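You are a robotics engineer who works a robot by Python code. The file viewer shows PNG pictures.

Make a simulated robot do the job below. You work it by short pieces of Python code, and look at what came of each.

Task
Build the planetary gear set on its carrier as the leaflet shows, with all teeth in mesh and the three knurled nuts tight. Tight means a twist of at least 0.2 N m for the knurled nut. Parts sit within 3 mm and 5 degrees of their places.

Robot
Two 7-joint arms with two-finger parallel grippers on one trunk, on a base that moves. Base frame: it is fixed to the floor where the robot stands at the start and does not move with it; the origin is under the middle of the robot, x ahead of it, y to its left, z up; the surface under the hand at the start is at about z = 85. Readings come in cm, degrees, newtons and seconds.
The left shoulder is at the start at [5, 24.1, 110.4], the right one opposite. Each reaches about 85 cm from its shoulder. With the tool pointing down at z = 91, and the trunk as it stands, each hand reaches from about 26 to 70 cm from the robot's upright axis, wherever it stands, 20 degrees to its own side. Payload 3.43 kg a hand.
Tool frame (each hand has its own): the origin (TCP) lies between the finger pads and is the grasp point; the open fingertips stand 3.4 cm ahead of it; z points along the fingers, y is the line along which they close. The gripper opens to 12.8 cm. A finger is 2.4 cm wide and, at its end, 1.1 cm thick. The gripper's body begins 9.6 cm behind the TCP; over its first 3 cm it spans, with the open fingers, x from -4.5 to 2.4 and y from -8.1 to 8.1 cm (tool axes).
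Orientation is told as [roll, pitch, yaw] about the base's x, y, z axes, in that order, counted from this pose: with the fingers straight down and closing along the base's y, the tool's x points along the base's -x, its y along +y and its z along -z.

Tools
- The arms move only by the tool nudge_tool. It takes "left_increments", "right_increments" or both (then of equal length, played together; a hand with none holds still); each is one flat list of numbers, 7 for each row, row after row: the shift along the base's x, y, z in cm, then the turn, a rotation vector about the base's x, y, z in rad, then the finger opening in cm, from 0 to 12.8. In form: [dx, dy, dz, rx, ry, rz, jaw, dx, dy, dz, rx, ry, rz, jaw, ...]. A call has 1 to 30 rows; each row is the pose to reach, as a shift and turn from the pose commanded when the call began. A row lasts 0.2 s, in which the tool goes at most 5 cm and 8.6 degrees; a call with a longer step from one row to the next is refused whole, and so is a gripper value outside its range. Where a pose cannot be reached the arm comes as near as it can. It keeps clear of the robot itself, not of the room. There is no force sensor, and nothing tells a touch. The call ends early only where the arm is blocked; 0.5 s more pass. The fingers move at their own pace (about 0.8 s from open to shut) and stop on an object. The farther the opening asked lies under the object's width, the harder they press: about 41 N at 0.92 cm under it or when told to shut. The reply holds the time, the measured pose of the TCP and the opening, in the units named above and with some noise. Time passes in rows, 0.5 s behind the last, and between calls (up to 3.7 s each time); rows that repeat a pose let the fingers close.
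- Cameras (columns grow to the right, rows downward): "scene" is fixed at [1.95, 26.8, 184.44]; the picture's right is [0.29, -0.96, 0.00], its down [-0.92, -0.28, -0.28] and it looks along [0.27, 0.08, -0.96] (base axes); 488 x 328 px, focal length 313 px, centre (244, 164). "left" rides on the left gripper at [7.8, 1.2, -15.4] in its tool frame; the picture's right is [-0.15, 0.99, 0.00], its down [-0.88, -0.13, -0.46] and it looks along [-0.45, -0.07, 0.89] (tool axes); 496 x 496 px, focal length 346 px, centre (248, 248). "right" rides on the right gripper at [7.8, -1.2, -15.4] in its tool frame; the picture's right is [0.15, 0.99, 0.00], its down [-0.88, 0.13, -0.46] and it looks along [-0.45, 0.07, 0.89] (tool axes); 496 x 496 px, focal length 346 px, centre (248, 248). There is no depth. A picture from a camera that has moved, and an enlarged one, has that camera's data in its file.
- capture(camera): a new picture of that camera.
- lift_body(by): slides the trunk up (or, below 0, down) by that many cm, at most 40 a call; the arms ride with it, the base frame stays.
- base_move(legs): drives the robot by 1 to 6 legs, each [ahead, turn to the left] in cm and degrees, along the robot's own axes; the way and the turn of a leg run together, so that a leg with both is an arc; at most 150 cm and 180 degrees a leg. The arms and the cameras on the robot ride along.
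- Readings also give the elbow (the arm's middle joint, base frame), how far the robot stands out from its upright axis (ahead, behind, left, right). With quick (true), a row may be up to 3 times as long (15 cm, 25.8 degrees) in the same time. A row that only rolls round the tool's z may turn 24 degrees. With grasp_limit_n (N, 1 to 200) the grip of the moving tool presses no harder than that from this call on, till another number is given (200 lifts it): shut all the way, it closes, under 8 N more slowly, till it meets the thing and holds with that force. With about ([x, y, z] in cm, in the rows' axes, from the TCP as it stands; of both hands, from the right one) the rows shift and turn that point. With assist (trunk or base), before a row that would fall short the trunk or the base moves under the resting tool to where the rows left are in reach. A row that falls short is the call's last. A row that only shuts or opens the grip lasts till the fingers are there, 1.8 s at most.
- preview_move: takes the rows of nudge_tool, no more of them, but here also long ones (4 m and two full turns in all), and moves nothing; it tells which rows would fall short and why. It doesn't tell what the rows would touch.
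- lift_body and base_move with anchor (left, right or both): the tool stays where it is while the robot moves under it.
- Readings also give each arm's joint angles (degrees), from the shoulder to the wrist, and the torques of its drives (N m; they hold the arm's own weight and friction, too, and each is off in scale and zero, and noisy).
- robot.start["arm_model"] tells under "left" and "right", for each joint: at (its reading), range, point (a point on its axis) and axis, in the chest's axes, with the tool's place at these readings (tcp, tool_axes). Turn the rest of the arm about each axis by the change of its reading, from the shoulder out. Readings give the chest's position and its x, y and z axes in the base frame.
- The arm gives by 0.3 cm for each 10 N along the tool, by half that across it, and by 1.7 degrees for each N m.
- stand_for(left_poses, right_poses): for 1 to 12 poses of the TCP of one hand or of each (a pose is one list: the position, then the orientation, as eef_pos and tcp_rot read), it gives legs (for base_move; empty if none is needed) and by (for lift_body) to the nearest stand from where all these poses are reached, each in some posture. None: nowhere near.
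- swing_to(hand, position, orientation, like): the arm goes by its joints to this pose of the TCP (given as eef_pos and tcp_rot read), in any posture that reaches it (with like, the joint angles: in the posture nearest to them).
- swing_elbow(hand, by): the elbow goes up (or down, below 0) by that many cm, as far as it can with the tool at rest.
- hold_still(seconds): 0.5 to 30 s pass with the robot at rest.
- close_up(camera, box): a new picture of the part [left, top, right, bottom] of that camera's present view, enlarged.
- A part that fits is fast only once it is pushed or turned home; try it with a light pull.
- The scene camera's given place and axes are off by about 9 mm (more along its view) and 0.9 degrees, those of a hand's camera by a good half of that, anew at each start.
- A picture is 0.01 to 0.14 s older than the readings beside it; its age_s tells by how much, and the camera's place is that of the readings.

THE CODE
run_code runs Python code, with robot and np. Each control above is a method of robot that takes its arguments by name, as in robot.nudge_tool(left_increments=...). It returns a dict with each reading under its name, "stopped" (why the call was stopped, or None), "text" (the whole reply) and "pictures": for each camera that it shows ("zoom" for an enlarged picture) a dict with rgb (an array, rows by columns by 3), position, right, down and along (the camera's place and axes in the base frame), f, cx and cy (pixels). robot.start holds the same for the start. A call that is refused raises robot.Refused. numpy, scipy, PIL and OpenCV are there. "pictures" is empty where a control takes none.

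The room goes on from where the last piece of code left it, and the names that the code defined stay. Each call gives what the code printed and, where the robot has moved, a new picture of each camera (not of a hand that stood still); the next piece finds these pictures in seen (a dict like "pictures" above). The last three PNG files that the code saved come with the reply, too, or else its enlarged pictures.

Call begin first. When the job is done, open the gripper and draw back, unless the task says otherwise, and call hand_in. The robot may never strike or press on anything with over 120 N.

Request:
begin()

```text
The code runs in /workdir/runs/start0.
t: 0.0
left_eef_pos: [32.94, 43.38, 113.45]
left_tcp_rot: [0.0, 0.1, -0.1]
left_gripper_width: 12.78
left_joint angles: [5.7, 122.0, 18.2, 97.8, 126.5, -106.4, 16.9]
left_joint torques: [4.71, 9.72, 4.3, -3.47, -0.03, -0.12, -0.03]
left_elbow: [5.24, 50.2, 127.52]
right_eef_pos: [36.64, 6.53, 109.2]
right_tcp_rot: [-0.1, 0.0, 0.0]
right_gripper_width: 12.79
right_joint angles: [116.4, -0.3, -78.8, 79.3, -65.2, 104.6, -94.6]
right_joint torques: [11.19, 2.39, 5.46, -2.41, 0.05, -0.01, 0.12]
right_elbow: [32.61, -22.07, 124.34]
trunk travel left (down, up): [-27.5, 12.6]
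robot x, y, heading: [0.04, 0.26, -0.3]
stands out: [41.2, 28.0, 57.0, 29.3]
chest position: [-0.0, -0.04, 110.25]
chest axes: [[1.0, 0.0, 0.0], [0.0, 1.0, 0.0], [0.0, 0.0, 1.0]]
at 0 s; pictures: scene, right, left
```

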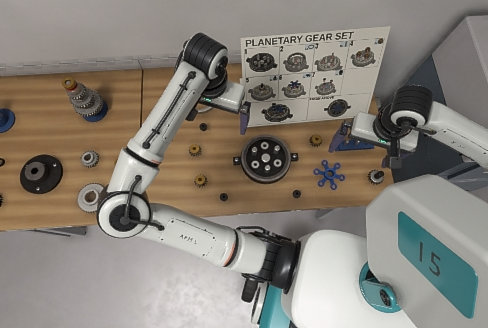

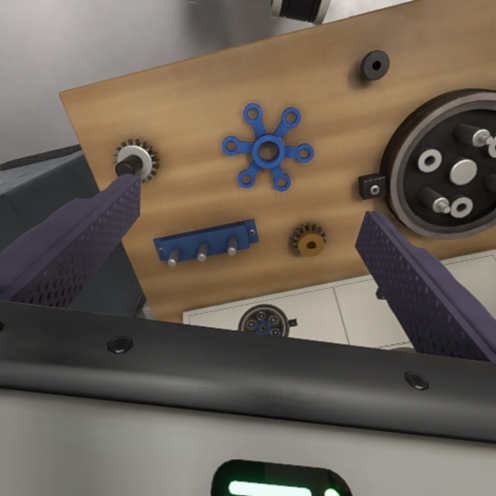

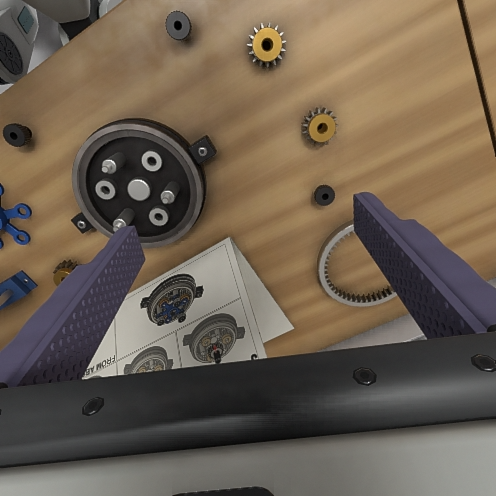

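```python
from PIL import Image
import json
print({k:v for k,v in robot.start.items() if k not in('pictures','text')})
def save(p,name,scale=1):
    im=Image.fromarray(np.asarray(p['rgb']).astype(np.uint8))
    if scale!=1: im=im.resize((int(im.width*scale),int(im.height*scale)),Image.LANCZOS)
    im.save(name)
r=robot.close_up(camera='scene',box=[235,20,395,130]); print(r['text']); save(r['pictures']['zoom'],'a.png')
print({k:v for k,v in r['pictures']['zoom'].items() if k!='rgb'}, r['pictures']['zoom']['rgb'].shape)
r=robot.close_up(camera='scene',box=[170,105,400,220]); save(r['pictures']['zoom'],'b.png')
r=robot.close_up(camera='scene',box=[0,60,200,230]); save(r['pictures']['zoom'],'c.png')
```

```text
{'stopped': None, 't': 0.0, 'left_eef_pos': [32.94, 43.38, 113.45], 'left_tcp_rot': [0.0, 0.1, -0.1], 'left_gripper_width': 12.78, 'left_joint angles': [5.7, 122.0, 18.2, 97.8, 126.5, -106.4, 16.9], 'left_joint torques': [4.71, 9.72, 4.3, -3.47, -0.03, -0.12, -0.03], 'left_elbow': [5.24, 50.2, 127.52], 'right_eef_pos': [36.64, 6.53, 109.2], 'right_tcp_rot': [-0.1, 0.0, 0.0], 'right_gripper_width': 12.79, 'right_joint angles': [116.4, -0.3, -78.8, 79.3, -65.2, 104.6, -94.6], 'right_joint torques': [11.19, 2.39, 5.46, -2.41, 0.05, -0.01, 0.12], 'right_elbow': [32.61, -22.07, 124.34], 'trunk travel left (down, up)': [-27.5, 12.6], 'robot x, y, heading': [0.04, 0.26, -0.3], 'stands out': [41.2, 28.0, 57.0, 29.3], 'chest position': [-0.0, -0.04, 110.25], 'chest axes': [[1.0, 0.0, 0.0], [0.0, 1.0, 0.0], [0.0, 0.0, 1.0]], 'arm_model': {'left': {'at': [5.66, 121.98, 18.18, 97.76, 126.48, -106.41, 16.87], 'range': [[-66.0, 170.0], [-23.0, 147.0], [-147.0, 147.0], [2.0, 144.0], [-164.0, 164.0], [-115.0, 115.0], [-172.0, 172.0]], 'point': [[5.0, 17.67, 0.0], [5.0, 24.11, 0.0],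 [4.51, 32.0, 4.9], [5.22, 50.08, 17.05], [14.18, 49.05, 20.9], [32.9, 43.37, 26.67], [32.91, 43.37, 21.17]], 'axis': [[0.0, -1.0, 0.0], [0.9951, 0.0, 0.0986], [0.0522, -0.8483, -0.527], [0.3899, 0.5031, -0.7712], [-0.918, 0.2783, -0.2826], [-0.2901, -0.957, -0.0001], [-0.0002, 0.0, 1.0]], 'slides': [False, False, False, False, False, False, False], 'tcp': [32.91, 43.37, 3.07], 'tool_axes': [[-1.0, -0.0002, -0.0002], [-0.0002, 1.0, 0.0], [0.0002, 0.0, -1.0]]}, 'right': {'at': [116.43, -0.26, -78.77, 79.33, -65.23, 104.57, -94.55], 'range': [[-66.0, 170.0], [-23.0, 147.0], [-147.0, 147.0], [2.0, 144.0], [-164.0, 164.0], [-115.0, 115.0], [-172.0, 172.0]], 'point': [[5.0, -17.68, 0.0], [5.0, -24.12, 0.0], [13.33, -24.07, 4.14], [32.58, -22.01, 14.14], [35.11, -13.11, 17.37], [36.67, 6.57, 22.51], [36.67, 6.57, 17.01]], 'axis': [[0.0, -1.0, 0.0], [0.4451, 0.0, -0.8955], [0.8955, 0.0045, 0.4451], [-0.4358, -0.1947, 0.8787], [0.0768, 0.9647, 0.2518], [-0.9969, 0.0793, 0.0001], [-0.0001, 0.0002, -1.0]], 'slides': [False, False, False, False, False, False, False], 'tcp': [36.67, 6.58, -1.09], 'tool_axes': [[-1.0, -0.0001, 0.0001], [-0.0001, 1.0, 0.0002], [-0.0001, 0.0002, -1.0]]}}}
2.98 times; it has an f, cx and cy of its own
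{'position': array([  1.95,  26.8 , 184.44]), 'right': array([ 0.2909, -0.9567,  0.    ]), 'down': array([-0.9171, -0.2789, -0.2849]), 'along': array([ 0.2726,  0.0829, -0.9586]), 'f': 934.2, 'cx': 32.3, 'cy': 429.4, 'age_s': 0.12} (328, 488, 3)
at 0 s; pictures: a.png, b.png, c.png
```

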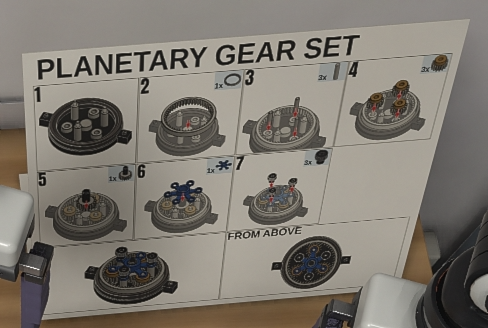

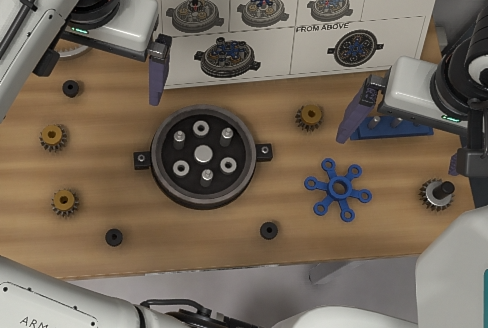

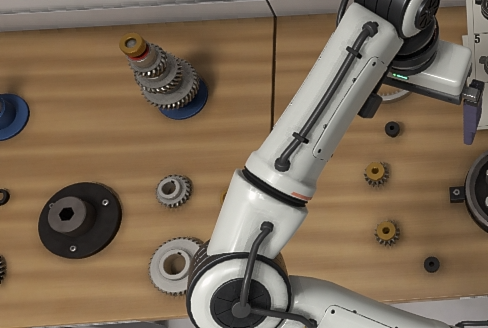

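```python
def zoom(cam,box,name,scale=1):
    r=robot.close_up(camera=cam,box=[int(b) for b in box]); p=r['pictures']['zoom']; save(p,name,scale); return p
zoom('scene',[243,44,318,94],'a.png',2)
zoom('scene',[305,36,386,90],'b.png',2)
zoom('scene',[243,72,324,126],'c.png',2)
```

```text
at 0 s; pictures: a.png, b.png, c.png
```

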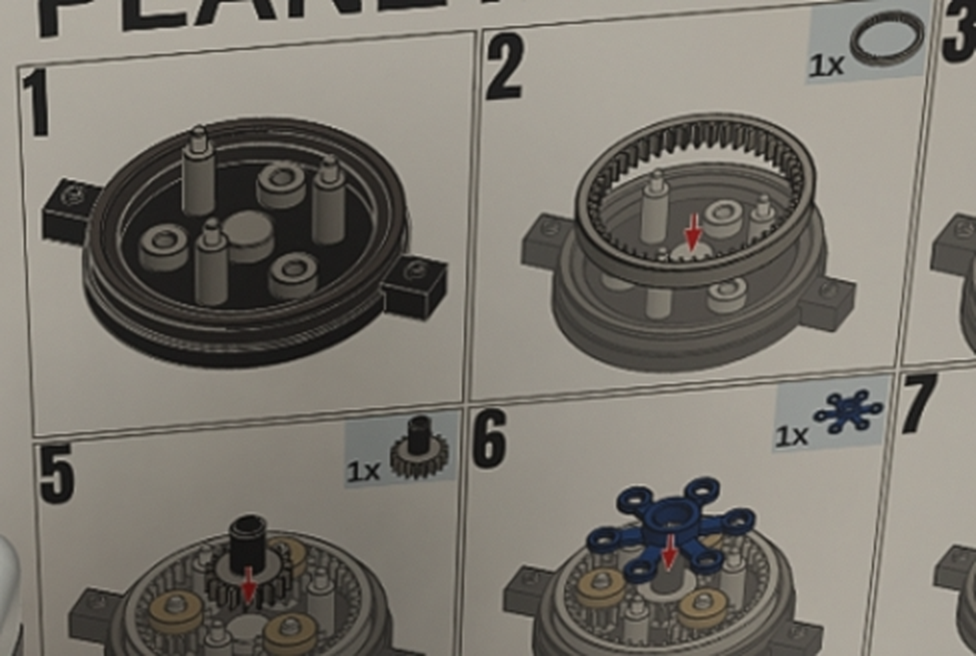

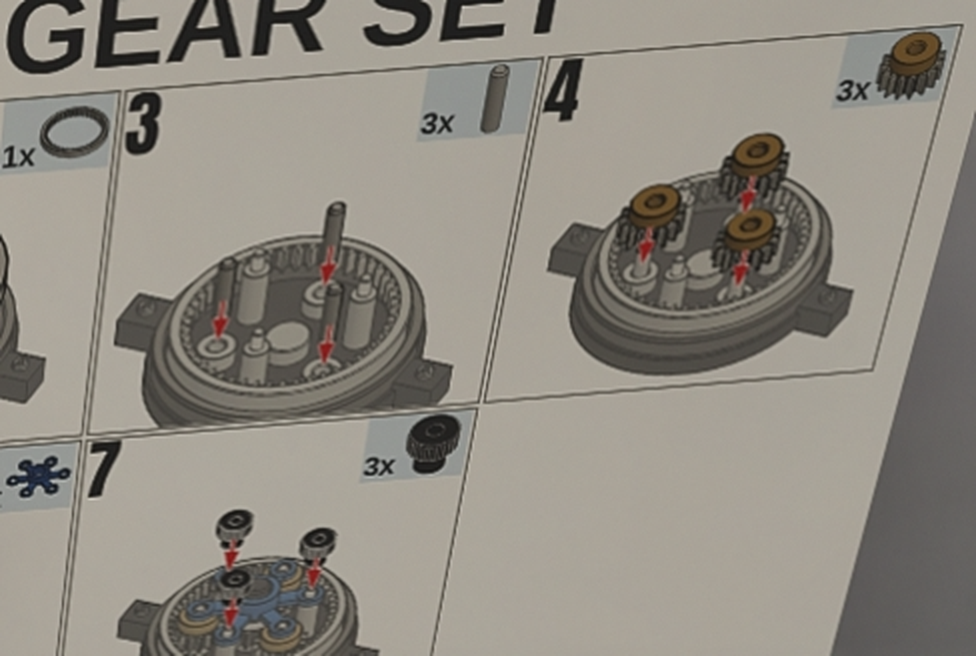

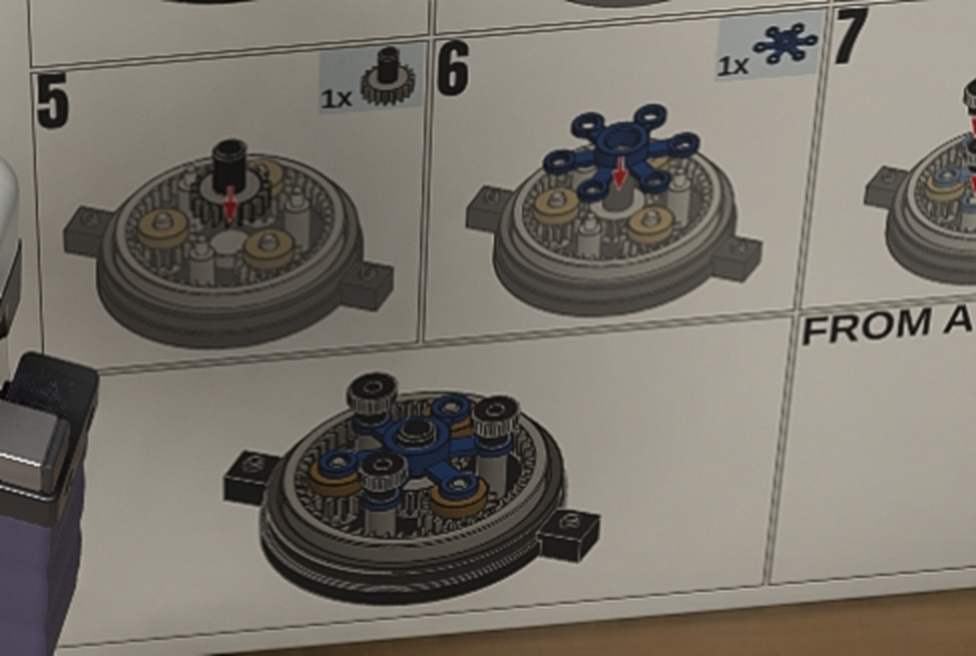

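```python
zoom('scene',[300,80,370,127],'a.png',2)
zoom('left',[60,100,230,270],'b.png',2)
zoom('right',[100,90,340,290],'c.png',2)
for c in ['left','right']:
    print({k:v for k,v in robot.start['pictures'][c].items() if k!='rgb'})
```

```text
{'position': array([ 25.  ,  44.47, 128.76]), 'right': array([ 1.455e-01,  9.894e-01, -5.000e-04]), 'down': array([ 0.8805, -0.1292,  0.4562]), 'along': array([ 0.4513, -0.0668, -0.8898]), 'f': 346.5, 'cx': 248.0, 'cy': 248.0, 'age_s': 0.105}
{'position': array([ 28.89,   5.42, 124.76]), 'right': array([-0.1479,  0.989 ,  0.0021]), 'down': array([0.8812, 0.1308, 0.4544]), 'along': array([ 0.4491,  0.069 , -0.8907]), 'f': 346.5, 'cx': 248.0, 'cy': 248.0, 'age_s': 0.107}
at 0 s; pictures: a.png, b.png, c.png
```

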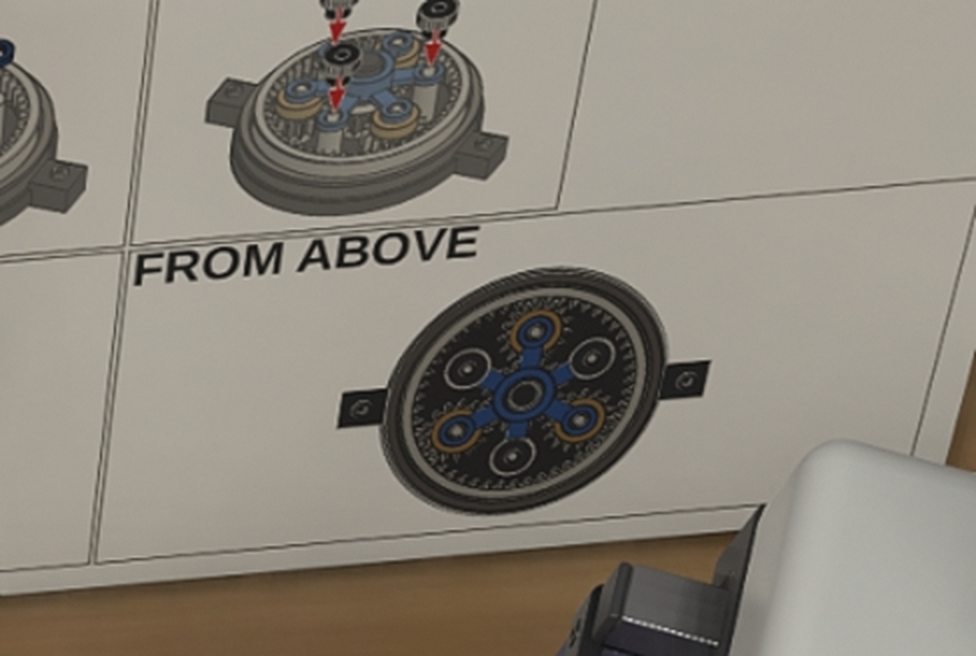

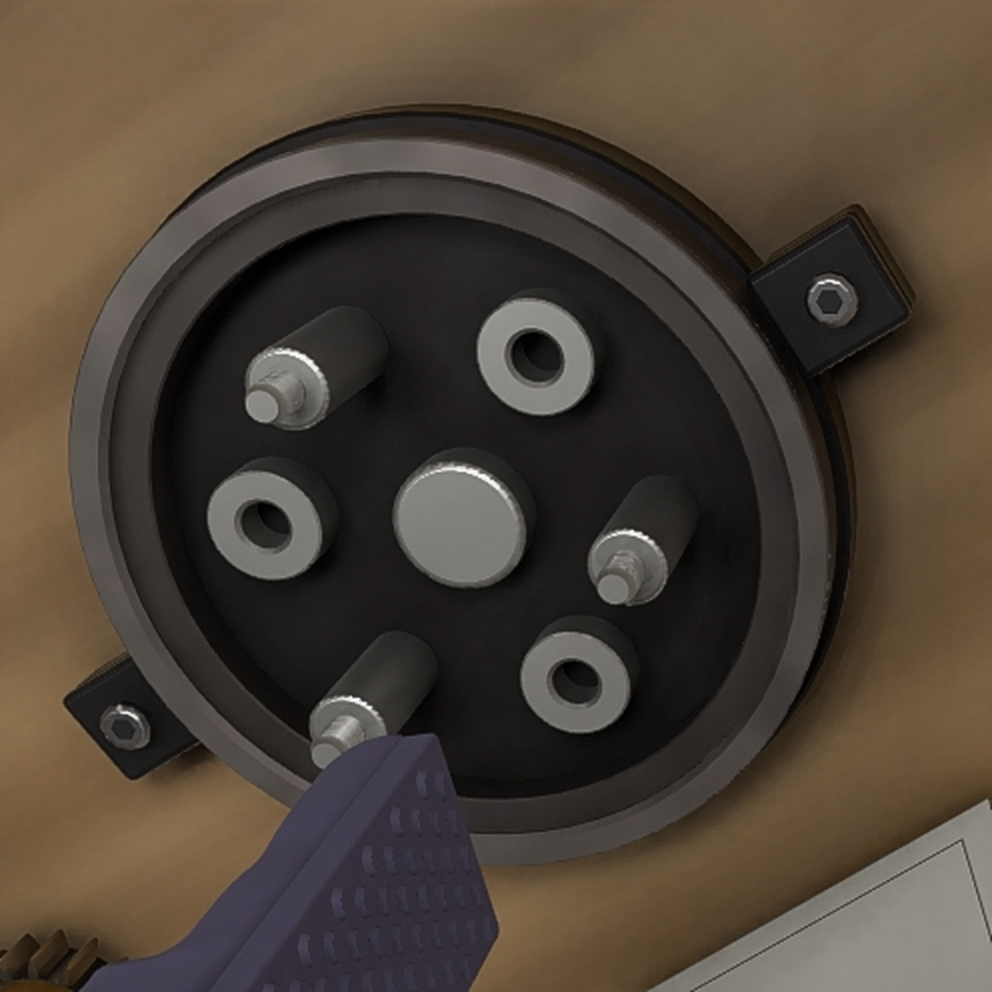

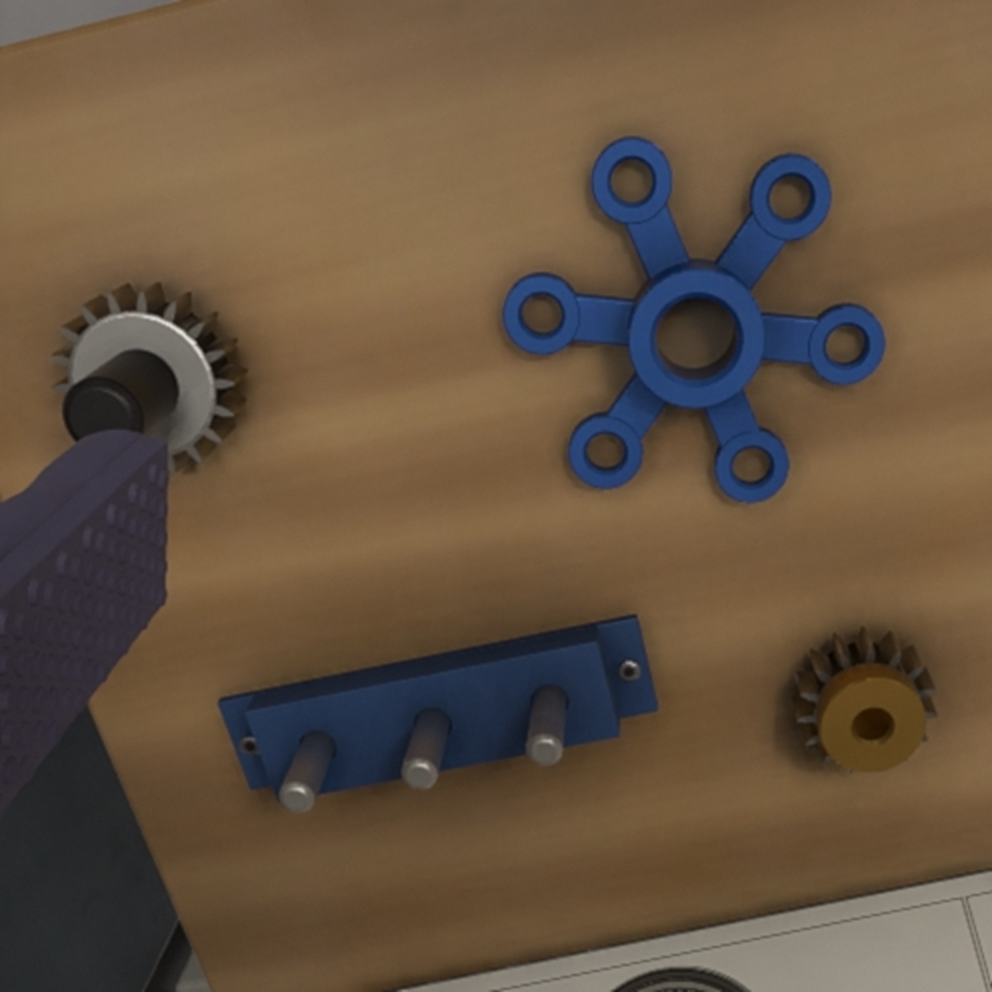

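```python
import time, cv2, pickle
from scipy.spatial.transform import Rotation as Rot
np.set_printoptions(precision=3,suppress=True,linewidth=150)
R0=np.diag([-1.,1,-1])
def Rof(rpy): return Rot.from_euler('xyz',rpy,degrees=True).as_matrix()@R0
def rpyof(R): return Rot.from_matrix(R@R0.T).as_euler('xyz',degrees=True)
def ray(p,u,v):
    d=p['along']+p['right']*(u-p['cx'])/p['f']+p['down']*(v-p['cy'])/p['f']; return d
def onz(p,u,v,z):
    d=ray(p,u,v); return p['position']+d*(z-p['position'][2])/d[2]
def proj(p,X):
    d=np.asarray(X)-p['position']; w=d@p['along']
    return np.stack([p['cx']+p['f']*(d@p['right'])/w, p['cy']+p['f']*(d@p['down'])/w],-1)
for i in range(4):
    r=robot.hold_still(seconds=0.5)
    print(r['t'],r['left_eef_pos'],r['left_tcp_rot'],r['right_eef_pos'],r['right_tcp_rot'],r['left_joint torques'],r['left_joint angles'])
for i in range(3):
    r=robot.capture(camera='left'); p=r['pictures']['left']; print({k:v for k,v in p.items() if k!='rgb'}); print(r['text'])
print(r.keys())
S=robot.start['pictures']
for n,c,u,v,z in [('hous','left',139,189,87.5),('ring','left',361,265,86),('nutA','left',178,24,87),('nutB','left',15,135,87),('nutC','left',324,195,87),('pl1','left',267,44,87.5),('pl2','left',322,127,87.5),('pl3','right',311,244,87.5),('spider','right',268,152,86),('sun','right',134,163,87),('pin1','right',172,262,90),('pin2','right',201,257,90),('pin3','right',231,251,90),('hous','right',463,172,87.5),('nutB','right',375,66,87)]:
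    print(n,onz(S[c],u,v,z))
```

```text
0.5 [32.94, 43.38, 113.45] [0.0, 0.1, -0.1] [36.65, 6.52, 109.2] [-0.1, 0.0, 0.0] [4.57, 9.15, 4.39, -3.77, 0.02, -0.08, -0.02] [5.7, 122.0, 18.2, 97.8, 126.5, -106.4, 16.9]
1.0 [32.94, 43.38, 113.45] [0.0, 0.1, -0.1] [36.65, 6.53, 109.2] [-0.1, 0.0, 0.0] [4.54, 9.59, 4.43, -3.42, -0.03, -0.07, -0.02] [5.7, 122.0, 18.2, 97.8, 126.5, -106.4, 16.9]
1.5 [32.94, 43.38, 113.45] [0.0, 0.1, -0.1] [36.64, 6.53, 109.2] [-0.1, 0.0, 0.0] [4.53, 9.78, 4.41, -3.66, 0.0, -0.08, -0.04] [5.7, 122.0, 18.2, 97.8, 126.5, -106.4, 16.9]
2.0 [32.94, 43.38, 113.45] [0.0, 0.1, -0.1] [36.64, 6.53, 109.2] [-0.1, 0.0, 0.0] [4.97, 9.36, 4.46, -3.59, 0.02, -0.08, -0.01] [5.7, 122.0, 18.2, 97.8, 126.5, -106.4, 16.9]
{'position': array([ 25.  ,  44.47, 128.76]), 'right': array([ 0.145,  0.989, -0.001]), 'down': array([ 0.88 , -0.129,  0.456]), 'along': array([ 0.451, -0.067, -0.89 ]), 'f': 346.5, 'cx': 248.0, 'cy': 248.0, 'age_s': 0.103}
taken
{'position': array([ 25.  ,  44.47, 128.76]), 'right': array([ 0.145,  0.989, -0.001]), 'down': array([ 0.88 , -0.129,  0.456]), 'along': array([ 0.451, -0.067, -0.89 ]), 'f': 346.5, 'cx': 248.0, 'cy': 248.0, 'age_s': 0.103}
taken
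{'position': array([ 25.  ,  44.47, 128.76]), 'right': array([ 0.145,  0.989, -0.001]), 'down': array([ 0.88 , -0.129,  0.456]), 'along': array([ 0.451, -0.067, -0.89 ]), 'f': 346.5, 'cx': 248.0, 'cy': 248.0, 'age_s': 0.103}
taken
dict_keys(['stopped', 'text', 'taken', 'pictures'])
hous [35.902 29.284 87.5  ]
ring [51.711 56.768 86.   ]
nutA [19.807 38.013 87.   ]
nutB [27.667 16.718 87.   ]
nutC [40.166 51.866 87.   ]
pl1 [22.895 46.732 87.5  ]
pl2 [31.878 51.927 87.5  ]
pl3 [46.033 15.709 87.5  ]
spider [36.38   8.846 86.   ]
sun [39.493 -5.442 87.   ]
pin1 [49.486 -0.261 90.   ]
pin2 [48.344  2.979 90.   ]
pin3 [47.075  6.267 90.   ]
hous [35.07  30.057 87.5  ]
nutB [26.616 17.558 87.   ]
at 2 s; pictures: scene
```

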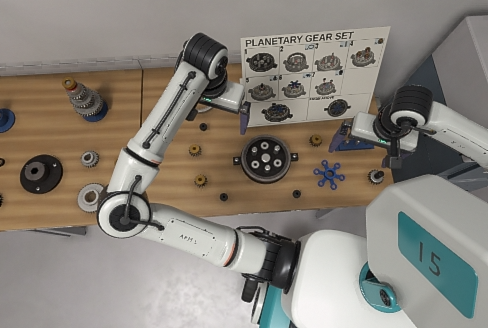

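```python
last=robot.hold_still(seconds=0.5)
cmd={h:[np.array(last[h+'_eef_pos'],float),Rof(last[h+'_tcp_rot']),12.8] for h in('left','right')}
LOG=[]
def meas(h,r=None):
    r=r or last
    return np.array(r[h+'_eef_pos'],float),Rof(r[h+'_tcp_rot'])
def rows_to(h,wps):
    P0,Rc,_=cmd[h]; out=[]
    for P,R,j in wps:
        out+=list(P-P0)+list(Rot.from_matrix(R@Rc.T).as_rotvec())+[float(j)]
    return [float(x) for x in out]
def play(h,wps,**kw):
    global last
    for i in range(0,len(wps),30):
        ch=wps[i:i+30]
        r=robot.nudge_tool(**{h+'_increments':rows_to(h,ch)},**kw)
        last=r
        cmd[h]=[np.array(ch[-1][0],float),ch[-1][1],ch[-1][2]]
        LOG.append((h,cmd[h][0].copy(),rpyof(cmd[h][1]),r[h+'_eef_pos'],r[h+'_tcp_rot'],r[h+'_gripper_width'],r[h+'_joint torques'],r['t']))
        if r['stopped'] or 'short' in r['text']:
            print('!!',r['stopped'],r['text']); 
            raise RuntimeError('stopped')
    return r
def path(a,b,v=3.0,w=7.0,nmin=1):
    P0,Ra,j0=a; P1,Rb,j1=b
    rv=Rot.from_matrix(Rb@Ra.T).as_rotvec()
    n=max(nmin,int(np.ceil(np.linalg.norm(P1-P0)/v-1e-9)),int(np.ceil(np.degrees(np.linalg.norm(rv))/w-1e-9)))
    return [(P0+(P1-P0)*k/n,Rot.from_rotvec(rv*k/n).as_matrix()@Ra,j1) for k in range(1,n+1)]
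def go(h,P=None,rpy=None,jaw=None,v=3.0,w=7.0,hold=0,d=None,**kw):
    P=cmd[h][0] if P is None else np.array(P,float)
    if d is not None: P=P+np.array(d,float)
    R=cmd[h][1] if rpy is None else (Rof(rpy) if np.ndim(rpy)==1 else rpy)
    j=cmd[h][2] if jaw is None else jaw
    wps=path(cmd[h],(P,R,j),v,w); wps+= [wps[-1]]*hold
    return play(h,wps,**kw)
def st(h,r=None):
    r=r or last
    P,R=meas(h,r)
    print(h,'t',r['t'],'pos',P,'rot',r[h+'_tcp_rot'],'err',P-cmd[h][0],np.degrees(Rot.from_matrix(R@cmd[h][1].T).as_rotvec()).round(2),'w',r[h+'_gripper_width'],'q',r[h+'_joint angles'])
def prev(h,P,rpy):
    r=robot.preview_move(**{h+'_increments':rows_to(h,path(cmd[h],(np.array(P,float),Rof(rpy),cmd[h][2]),5,8.5)[:30])}); print(r['text'])
prev('right',[33,-22,112],[0,0,0])
r=go('right',[33,-22,112]); print(r['text']); st('right')
r=go('left',[33,30,104]); st('left')
```

```text
every row is in reach
t: 5.0
left_eef_pos: [32.96, 43.38, 113.46]
left_tcp_rot: [0.0, 0.1, -0.1]
left_gripper_width: 12.78
left_joint angles: [5.6, 122.1, 18.3, 97.6, 126.6, -106.5, 16.8]
left_joint torques: [4.32, 9.66, 4.18, -3.25, -0.09, -0.05, 0.02]
left_elbow: [4.99, 50.22, 127.73]
right_eef_pos: [33.0, -21.97, 111.92]
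right_tcp_rot: [0.2, -0.1, 0.1]
right_gripper_width: 12.79
right_joint angles: [133.2, 51.2, -91.3, 111.3, -51.6, 108.8, -113.7]
right_joint torques: [7.85, -3.51, 4.22, -4.03, -0.04, 0.11, 0.06]
right_elbow: [19.84, -47.03, 124.93]
right joints allow a turn about the tool's z of: [300.0, -60.0]
trunk travel left (down, up): [-27.5, 12.6]
robot x, y, heading: [0.04, 0.26, -0.3]
stands out: [37.5, 28.0, 57.0, 53.1]
chest position: [-0.05, -0.03, 110.26]
chest axes: [[1.0, 0.0, -0.0003], [0.0, 1.0, 0.0], [0.0003, 0.0, 1.0]]
right t 5.0 pos [ 33.   -21.97 111.92] rot [0.2, -0.1, 0.1] err [ 0.    0.03 -0.08] [ 0.3 -0.1  0.1] w 12.79 q [133.2, 51.2, -91.3, 111.3, -51.6, 108.8, -113.7]
left t 6.6 pos [ 33.04  30.09 103.99] rot [0.3, 0.0, 0.0] err [ 0.04  0.09 -0.01] [ 0.3 -0.1  0.1] w 12.78 q [-4.7, 130.8, 22.3, 121.3, 132.3, -81.0, 37.8]
at 7 s; pictures: scene, right, left
```

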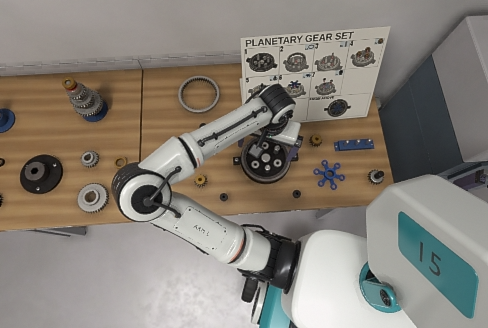

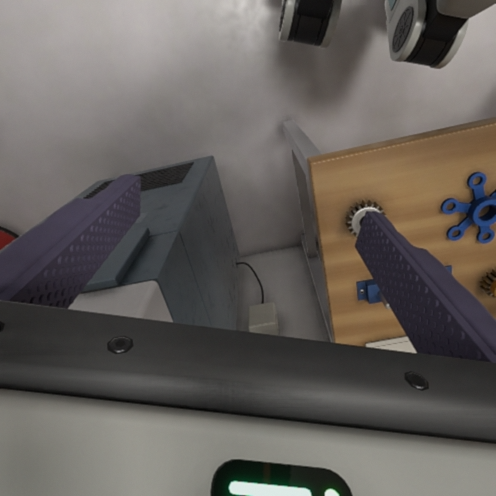

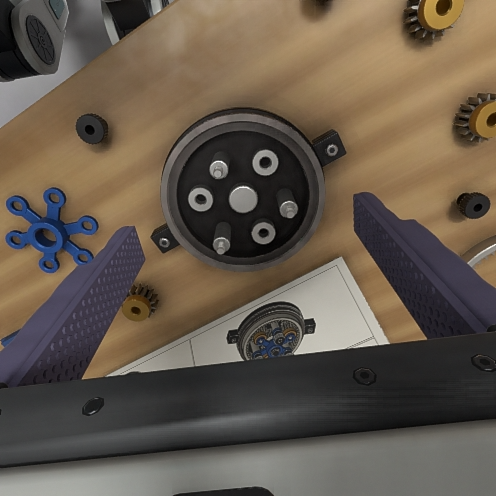

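```python
HC=np.array([35.6,29.6,87.5])
def look(cam,X,rad,name=None,scale=2):
    p=robot.capture(camera=cam)['pictures'][cam]
    uv=proj(p,X); dist=(np.asarray(X)-p['position'])@p['along']
    h=max(rad*p['f']/dist,41.5); H,W=p['rgb'].shape[:2]; h=min(h,min(H,W)/2-1)
    u=np.clip(uv[0],h,W-h); v=np.clip(uv[1],h,H-h)
    z=robot.close_up(camera=cam,box=[int(round(u-h)),int(round(v-h)),int(round(u-h))+int(round(2*h)),int(round(v-h))+int(round(2*h))])['pictures']['zoom']
    z=dict(z); z['cam']=cam
    if cam!='scene': z['tool']=meas(cam)
    if name: save(z,name,scale)
    return z
VL=[]
def view(h,off,rpy,lst,tgt=HC):
    go(h,np.array([tgt[0],tgt[1],0])+off,rpy,v=3,w=8,hold=2); st(h)
    lst.append(look(h,tgt,5.5))
for off,rpy in [([-2,0,104],[0,0,0]),([-2,0,98],[0,0,0]),([-1.5,-1.5,98],[0,0,45]),([0,-2,98],[0,0,90]),([0,-2,105],[0,0,90]),([-1.5,1.5,99],[0,0,-45]),([0,2,99],[0,0,-90]),([0,2,106],[0,0,-90]),([1,1,102],[0,0,-135]),([1.5,0,104],[0,0,-175])]:
    view('left',off,rpy,VL)
def montage(ps,name,cols=4,size=400):
    ims=[cv2.resize(np.asarray(p['rgb'] if isinstance(p,dict) else p).astype(np.uint8),(size,size),interpolation=cv2.INTER_AREA) for p in ps]
    while len(ims)%cols: ims.append(np.zeros_like(ims[0]))
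    Image.fromarray(np.vstack([np.hstack(ims[i:i+cols]) for i in range(0,len(ims),cols)])).save(name)
montage(VL,'a.png')
```

```text
left t 7.2 pos [ 33.64  29.78 103.92] rot [0.0, 0.0, 0.0] err [ 0.04  0.18 -0.08] [-0.  0. -0.] w 12.78 q [-6.4, 131.8, 23.2, 120.1, 132.7, -80.3, 37.6]
left t 8.2 pos [33.62 29.61 98.03] rot [0.0, 0.0, 0.0] err [0.02 0.01 0.03] [0. 0. 0.] w 12.78 q [-11.2, 130.3, 19.5, 125.9, 125.7, -71.5, 41.0]
left t 9.9 pos [34.17 28.   98.09] rot [0.4, -0.3, 45.4] err [ 0.07 -0.1   0.09] [0.49 0.07 0.4 ] w 12.78 q [-13.8, 133.7, 22.1, 125.6, 127.5, -69.4, 88.0]
left t 11.5 pos [35.44 27.59 98.09] rot [0.0, -0.2, 90.0] err [-0.16 -0.01  0.09] [ 0.2 -0.   0. ] w 12.78 q [-17.8, 134.3, 25.1, 122.9, 126.9, -69.6, 133.1]
left t 12.7 pos [ 35.48  27.63 104.97] rot [0.0, -0.2, 89.9] err [-0.12  0.03 -0.03] [ 0.2 -0.  -0.1] w 12.78 q [-13.8, 133.5, 32.3, 116.0, 132.9, -82.4, 130.8]
left t 16.6 pos [34.05 31.09 99.08] rot [-0.2, -0.1, -45.0] err [-0.05 -0.01  0.08] [-0.21  0.07 -0.  ] w 12.78 q [-27.1, 113.0, 44.0, 123.8, 115.2, -90.1, 2.5]
left t 18.3 pos [35.52 31.54 99.01] rot [0.1, -0.3, -90.0] err [-0.08 -0.06  0.01] [-0.3 -0.1  0. ] w 12.78 q [-32.4, 113.2, 48.2, 120.4, 113.7, -91.0, -43.9]
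left t 19.4 pos [ 35.59  31.46 105.99] rot [0.0, -0.2, -89.8] err [-0.01 -0.14 -0.01] [-0.2 -0.   0.2] w 12.78 q [-27.7, 117.4, 53.3, 113.0, 121.6, -99.3, -45.7]
left t 21.4 pos [ 36.66  30.55 102.17] rot [-0.1, -0.1, -134.8] err [ 0.06 -0.05  0.17] [-0.    0.14  0.2 ] w 12.78 q [-36.0, 116.6, 56.5, 115.7, 116.8, -95.4, -88.1]
left t 23.0 pos [ 37.08  29.62 104.04] rot [-0.2, -0.1, -174.9] err [-0.02  0.02  0.04] [0.19 0.12 0.1 ] w 12.78 q [-37.5, 119.1, 60.6, 113.2, 118.6, -97.6, -127.2]
at 23 s; pictures: scene, left, a.png
```

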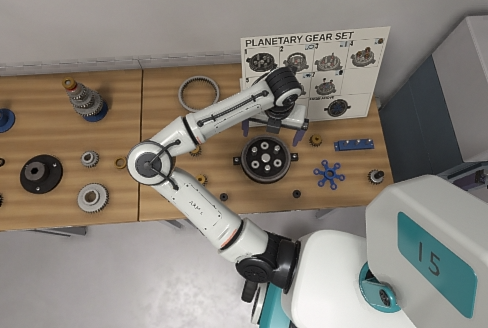

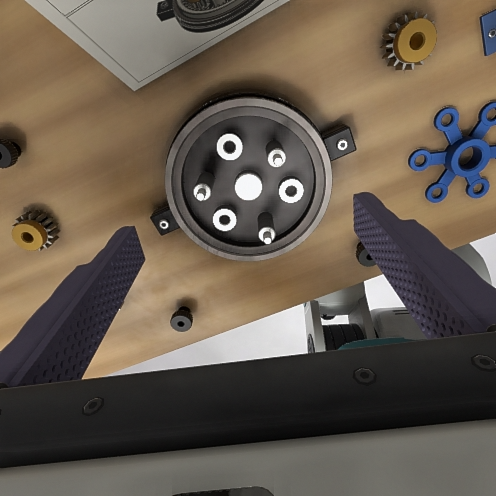

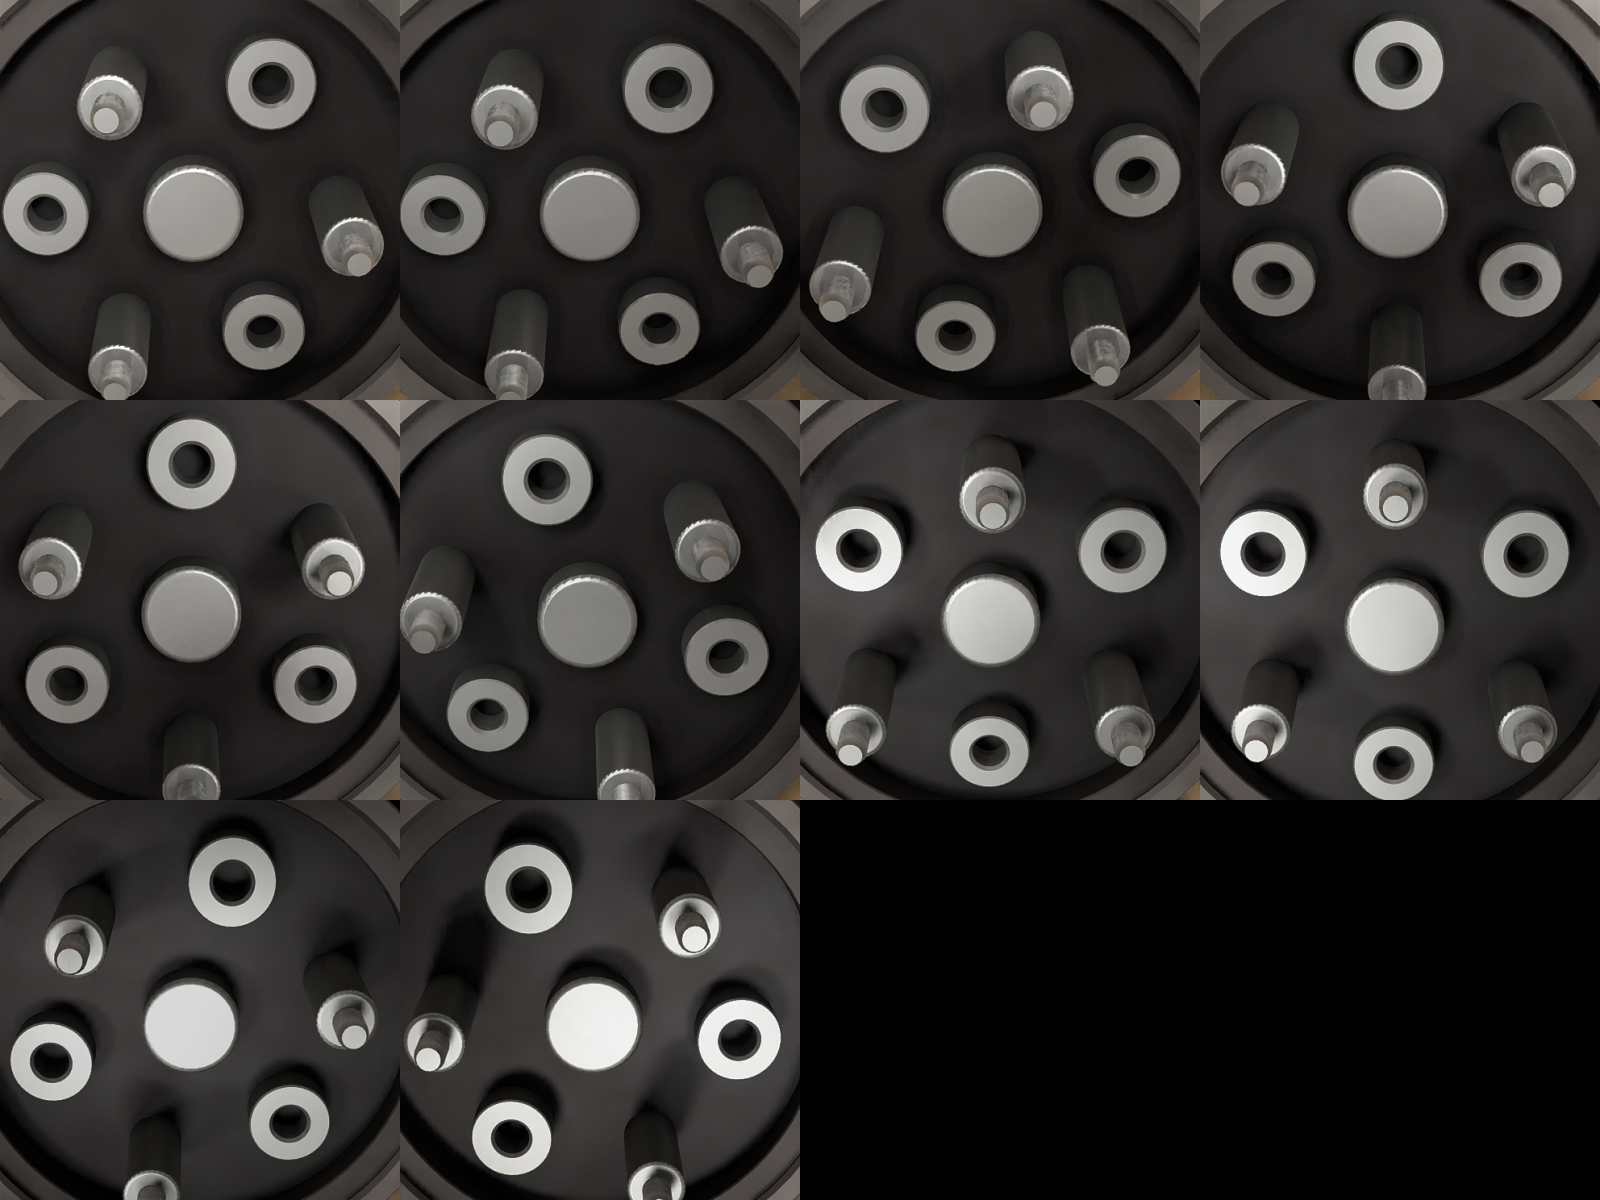

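```python
go('left',[35,29.6,106],[0,0,-90],w=8)
for off,rpy in [([-2,0,103],[0,0,0]),([-2,0,101],[0,22,0]),([-7,0,101],[0,-18,0]),([-2,-4,102],[20,0,0]),([-2,4,102],[-20,0,0])]:
    view('left',off,rpy,VL)
go('left',[33,29.6,104],[0,0,0])
montage(VL[10:],'a.png',cols=3)
```

```text
left t 28.5 pos [ 33.66  29.61 102.94] rot [0.2, -0.2, 0.2] err [ 0.06  0.01 -0.06] [ 0.2 -0.2  0.2] w 12.78 q [-17.0, 121.2, 37.7, 121.7, 124.0, -88.2, 46.2]
left t 29.7 pos [ 33.58  29.64 101.07] rot [-0.2, 21.8, 0.1] err [-0.02  0.04  0.07] [-0.19 -0.2   0.17] w 12.78 q [-32.0, 132.1, 37.0, 106.2, 136.2, -95.7, 36.8]
!! None t: 31.1
left_eef_pos: [29.07, 29.75, 101.23]
left_tcp_rot: [-0.1, -16.2, 0.2]
left_gripper_width: 12.78
left_joint angles: [0.6, 100.2, 34.5, 144.0, 110.9, -92.6, 59.1]
left_joint torques: [3.03, 8.32, 3.4, -3.93, -0.19, 0.15, -0.04]
left_elbow: [6.47, 54.41, 116.95]
left hand out of reach, approached as far as the arm can: row 5 (row 5: joint 4 at its end (1 is at the shoulder); short by 0.3 cm and 2.0 degrees)
right_eef_pos: [33.0, -21.97, 111.9]
right_tcp_rot: [0.0, 0.0, 0.0]
right_gripper_width: 12.79
right_joint angles: [133.0, 51.2, -91.4, 111.5, -51.7, 108.7, -113.5]
right_joint torques: [8.93, -4.02, 3.96, -3.41, -0.02, 0.06, 0.08]
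right_elbow: [20.22, -47.06, 124.72]
left joints allow a turn about the tool's z of: [230.0, -140.0]
trunk travel left (down, up): [-27.5, 12.6]
robot x, y, heading: [0.04, 0.26, -0.3]
stands out: [37.5, 28.0, 61.0, 53.1]
chest position: [0.04, 0.13, 110.39]
chest axes: [[1.0, -0.0001, -0.0001], [0.0001, 1.0, -0.0001], [0.0001, 0.0001, 1.0]]
Traceback (most recent call last):
  File "code7", line 4, in <module>
    view('left',off,rpy,VL)
    ~~~~^^^^^^^^^^^^^^^^^^^
  File "code6", line 15, in view
    go(h,np.array([tgt[0],tgt[1],0])+off,rpy,v=3,w=8,hold=2); st(h)
    ~~^^^^^^^^^^^^^^^^^^^^^^^^^^^^^^^^^^^^^^^^^^^^^^^^^^^^^^
  File "code5", line 36, in go
    return play(h,wps,**kw)
  File "code5", line 23, in play
    raise RuntimeError('stopped')
RuntimeError: stopped
at 31 s; pictures: scene, left, 058_zoom.png, 061_zoom.png
```

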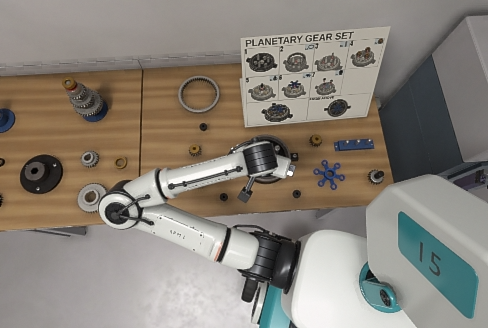

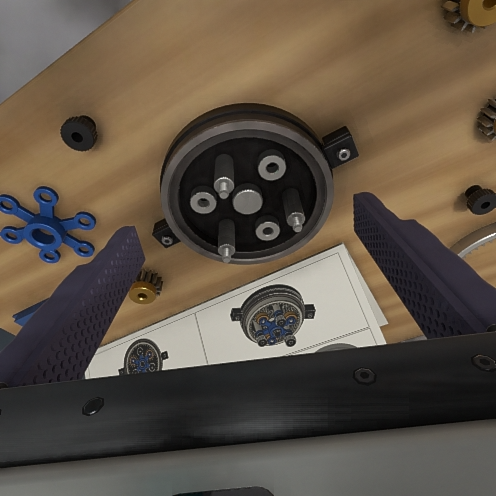

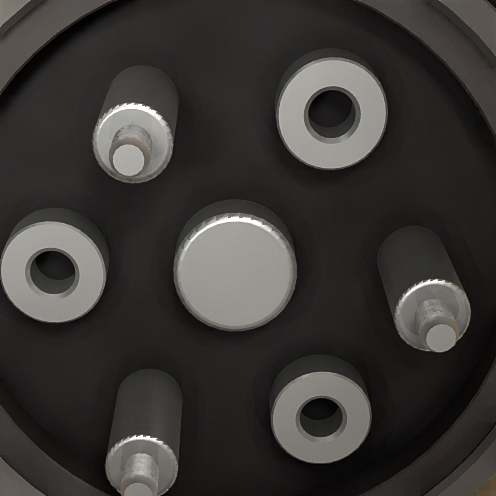

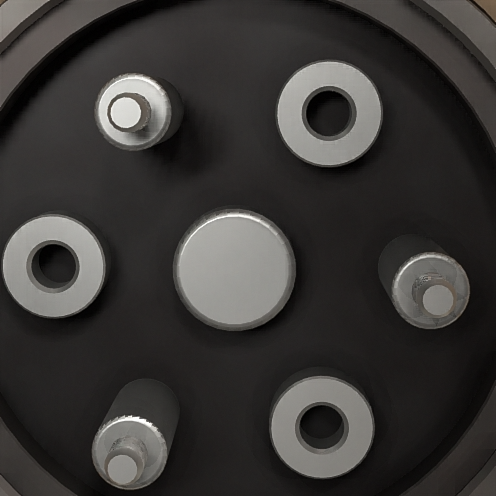

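```python
def sync(h):
    global last
    last=robot.hold_still(seconds=0.5); P,R=meas(h); cmd[h][0]=P; cmd[h][1]=R
sync('left'); VL.append(look('left',HC,5.5))
for off,rpy in [([-2,-4,102],[20,0,0]),([-2,4,102],[-20,0,0])]:
    view('left',off,rpy,VL)
go('left',[33,29.6,104],[0,0,0],hold=2); st('left')
montage(VL[10:],'a.png',cols=3)
```

```text
left t 32.9 pos [ 33.34  25.48 101.83] rot [20.1, 0.1, -0.1] err [-0.26 -0.12 -0.17] [ 0.1  0.1 -0.1] w 12.78 q [-27.3, 142.9, 47.0, 123.9, 122.4, -88.5, 62.0]
left t 34.4 pos [ 33.56  33.45 101.99] rot [-19.9, -0.2, -0.4] err [-0.04 -0.15 -0.01] [ 0.1 -0.2 -0.4] w 12.78 q [-16.6, 97.3, 39.0, 115.3, 123.4, -95.7, 34.1]
left t 35.7 pos [ 32.92  29.42 103.88] rot [0.0, -0.1, -0.4] err [-0.08 -0.18 -0.12] [-0.  -0.1 -0.4] w 12.78 q [-19.0, 119.1, 43.4, 121.9, 124.3, -92.2, 47.9]
at 36 s; pictures: scene, left, a.png
```

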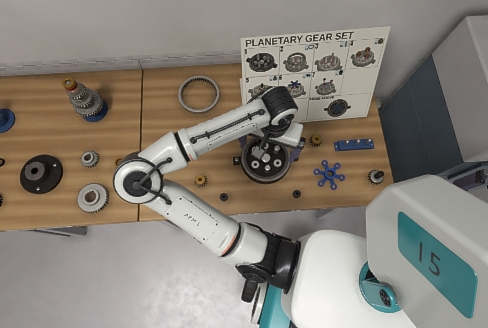

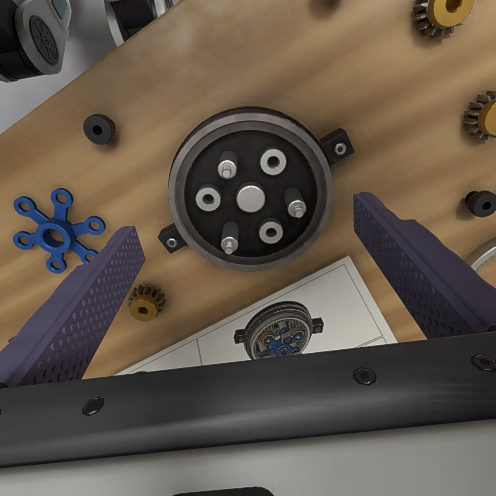

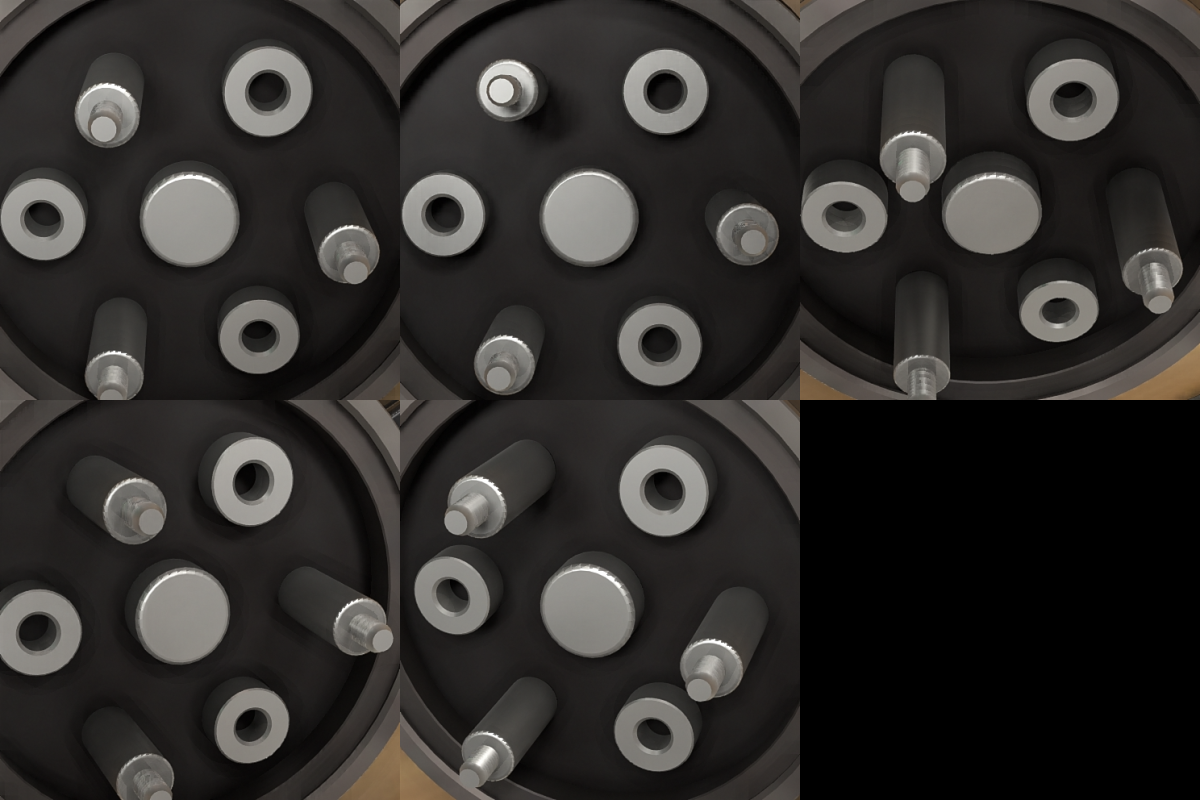

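```python
from scipy.optimize import least_squares
from scipy import ndimage as ndi
CAL={'left':np.zeros(7),'right':np.zeros(7),'scene':np.zeros(7)}
def cor(p,c=None):
    c=CAL[p['cam']] if c is None else c
    M=np.stack([p['right'],p['down'],p['along']],1)
    U,_,Vt=np.linalg.svd(M); M=U@Vt
    M2=M@Rot.from_rotvec(c[3:6]).as_matrix()
    q=dict(p); q['position']=p['position']+M@c[:3]; q['right'],q['down'],q['along']=M2.T; q['f']=p['f']*(1+c[6]); return q
def onzs(p,uv,z):
    uv=np.atleast_2d(uv)
    d=p['along'][None]+np.outer((uv[:,0]-p['cx'])/p['f'],p['right'])+np.outer((uv[:,1]-p['cy'])/p['f'],p['down'])
    return p['position']+d*((z-p['position'][2])/d[:,2])[:,None]
def gray(p): return np.asarray(p['rgb']).astype(float).mean(2)
def samp(g,uv): # pixel centre convention: pixel i covers [i,i+1]
    return ndi.map_coordinates(g,[uv[...,1]-0.5,uv[...,0]-0.5],order=1,cval=np.nan)
def circ_edges(q,c,r,pol,win=0.15,n=72,g=None,thr=8,arc=None):
    g=gray(q) if g is None else g
    g=ndi.gaussian_filter(g,0.7)
    a=np.linspace(0,2*np.pi,n,endpoint=False) if arc is None else np.radians(np.linspace(arc[0],arc[1],n))
    rr=np.arange(r-win,r+win,0.004)
    X=np.stack([c[0]+np.outer(np.cos(a),rr),c[1]+np.outer(np.sin(a),rr),np.full((len(a),len(rr)),c[2])],-1)
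    uv=proj(q,X); I=samp(g,uv); out=[]
    for i in range(len(a)):
        if np.isnan(I[i]).any(): continue
        d=ndi.gaussian_filter1d(I[i],2.5,order=1,mode='nearest')
        d=d*pol if pol else abs(d)
        k=np.argmax(d)
        if k<3 or k>len(rr)-4: continue
        if abs(I[i][min(k+10,len(rr)-1)]-I[i][max(k-10,0)])<thr: continue
        out.append(uv[i,k])
    return np.array(out).reshape(-1,2)
def bossblobs(p):
    g=gray(p); m=(g>85).astype(np.uint8)
    cs,hi=cv2.findContours(m,cv2.RETR_CCOMP,cv2.CHAIN_APPROX_NONE); out=[]
    for c,h in zip(cs,hi[0]):
        if h[3]>=0 and cv2.contourArea(c)>600:
            e=cv2.fitEllipse(c); par=cs[h[3]]
            if cv2.contourArea(par)>5000 and len(par)<420: 
                e=cv2.fitEllipse(par); out.append(np.array(e[0])+0.5)
    return out
B0=None; obs=[]
for i,p in enumerate(VL):
    bl=bossblobs(p); X=onzs(p,np.array(bl),87.0)
    if B0 is None: B0=X.copy(); print(B0)
    for b,x in zip(bl,X):
        k=np.argmin(np.linalg.norm(B0-x,axis=1)); obs.append((i,k,b))
print(len(obs))
def res(x):
    c=np.r_[x[:6],0]; B=x[6:].reshape(3,3); Q=[cor(p,c) for p in VL]
    return np.concatenate([(proj(Q[i],B[k])-b)*30/Q[i]['f'] for i,k,b in obs])
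s=least_squares(res,np.r_[np.zeros(6),B0.ravel()],loss='soft_l1',f_scale=0.02); print(s.x[:3],np.degrees(s.x[3:6]),s.x[6:].reshape(3,3),np.std(s.fun),abs(s.fun).max())
CAL['left'][:6]=s.x[:6]; BOSS=s.x[6:].reshape(3,3)
print(s.fun.reshape(-1,2).round(3).T)
```

```text
[[39.991 30.822 87.   ]
 [35.517 25.208 87.   ]
 [32.883 31.888 87.   ]]
45
[-0.252 -0.373 -0.176] [0.456 0.753 0.611] [[39.327 30.991 87.191]
 [34.842 25.439 87.157]
 [32.276 32.087 87.198]] 0.05539747086513151 0.1373352223084303
[[-0.123 -0.134 -0.127 -0.009 -0.009  0.01  -0.012 -0.005  0.009 -0.044 -0.04  -0.019  0.071  0.072  0.101 -0.005 -0.002  0.028 -0.013 -0.006  0.005
  -0.136 -0.121 -0.137  0.041  0.047  0.056  0.037  0.023  0.043 -0.027 -0.043 -0.03   0.03   0.003  0.006 -0.099 -0.073 -0.079  0.026  0.015  0.041
   0.093  0.076  0.108]
 [ 0.079  0.072  0.075  0.005  0.004  0.011 -0.006 -0.016 -0.016  0.013  0.055  0.024  0.039  0.019  0.03  -0.092 -0.085 -0.065  0.004  0.023  0.048
  -0.009 -0.013 -0.01  -0.043 -0.007 -0.037  0.005 -0.014 -0.001 -0.066 -0.065 -0.078 -0.015  0.002 -0.019 -0.008  0.012 -0.012 -0.003 -0.002 -0.005
   0.082  0.074  0.076]]
at 36 s; pictures: none, as the robot has not moved
```

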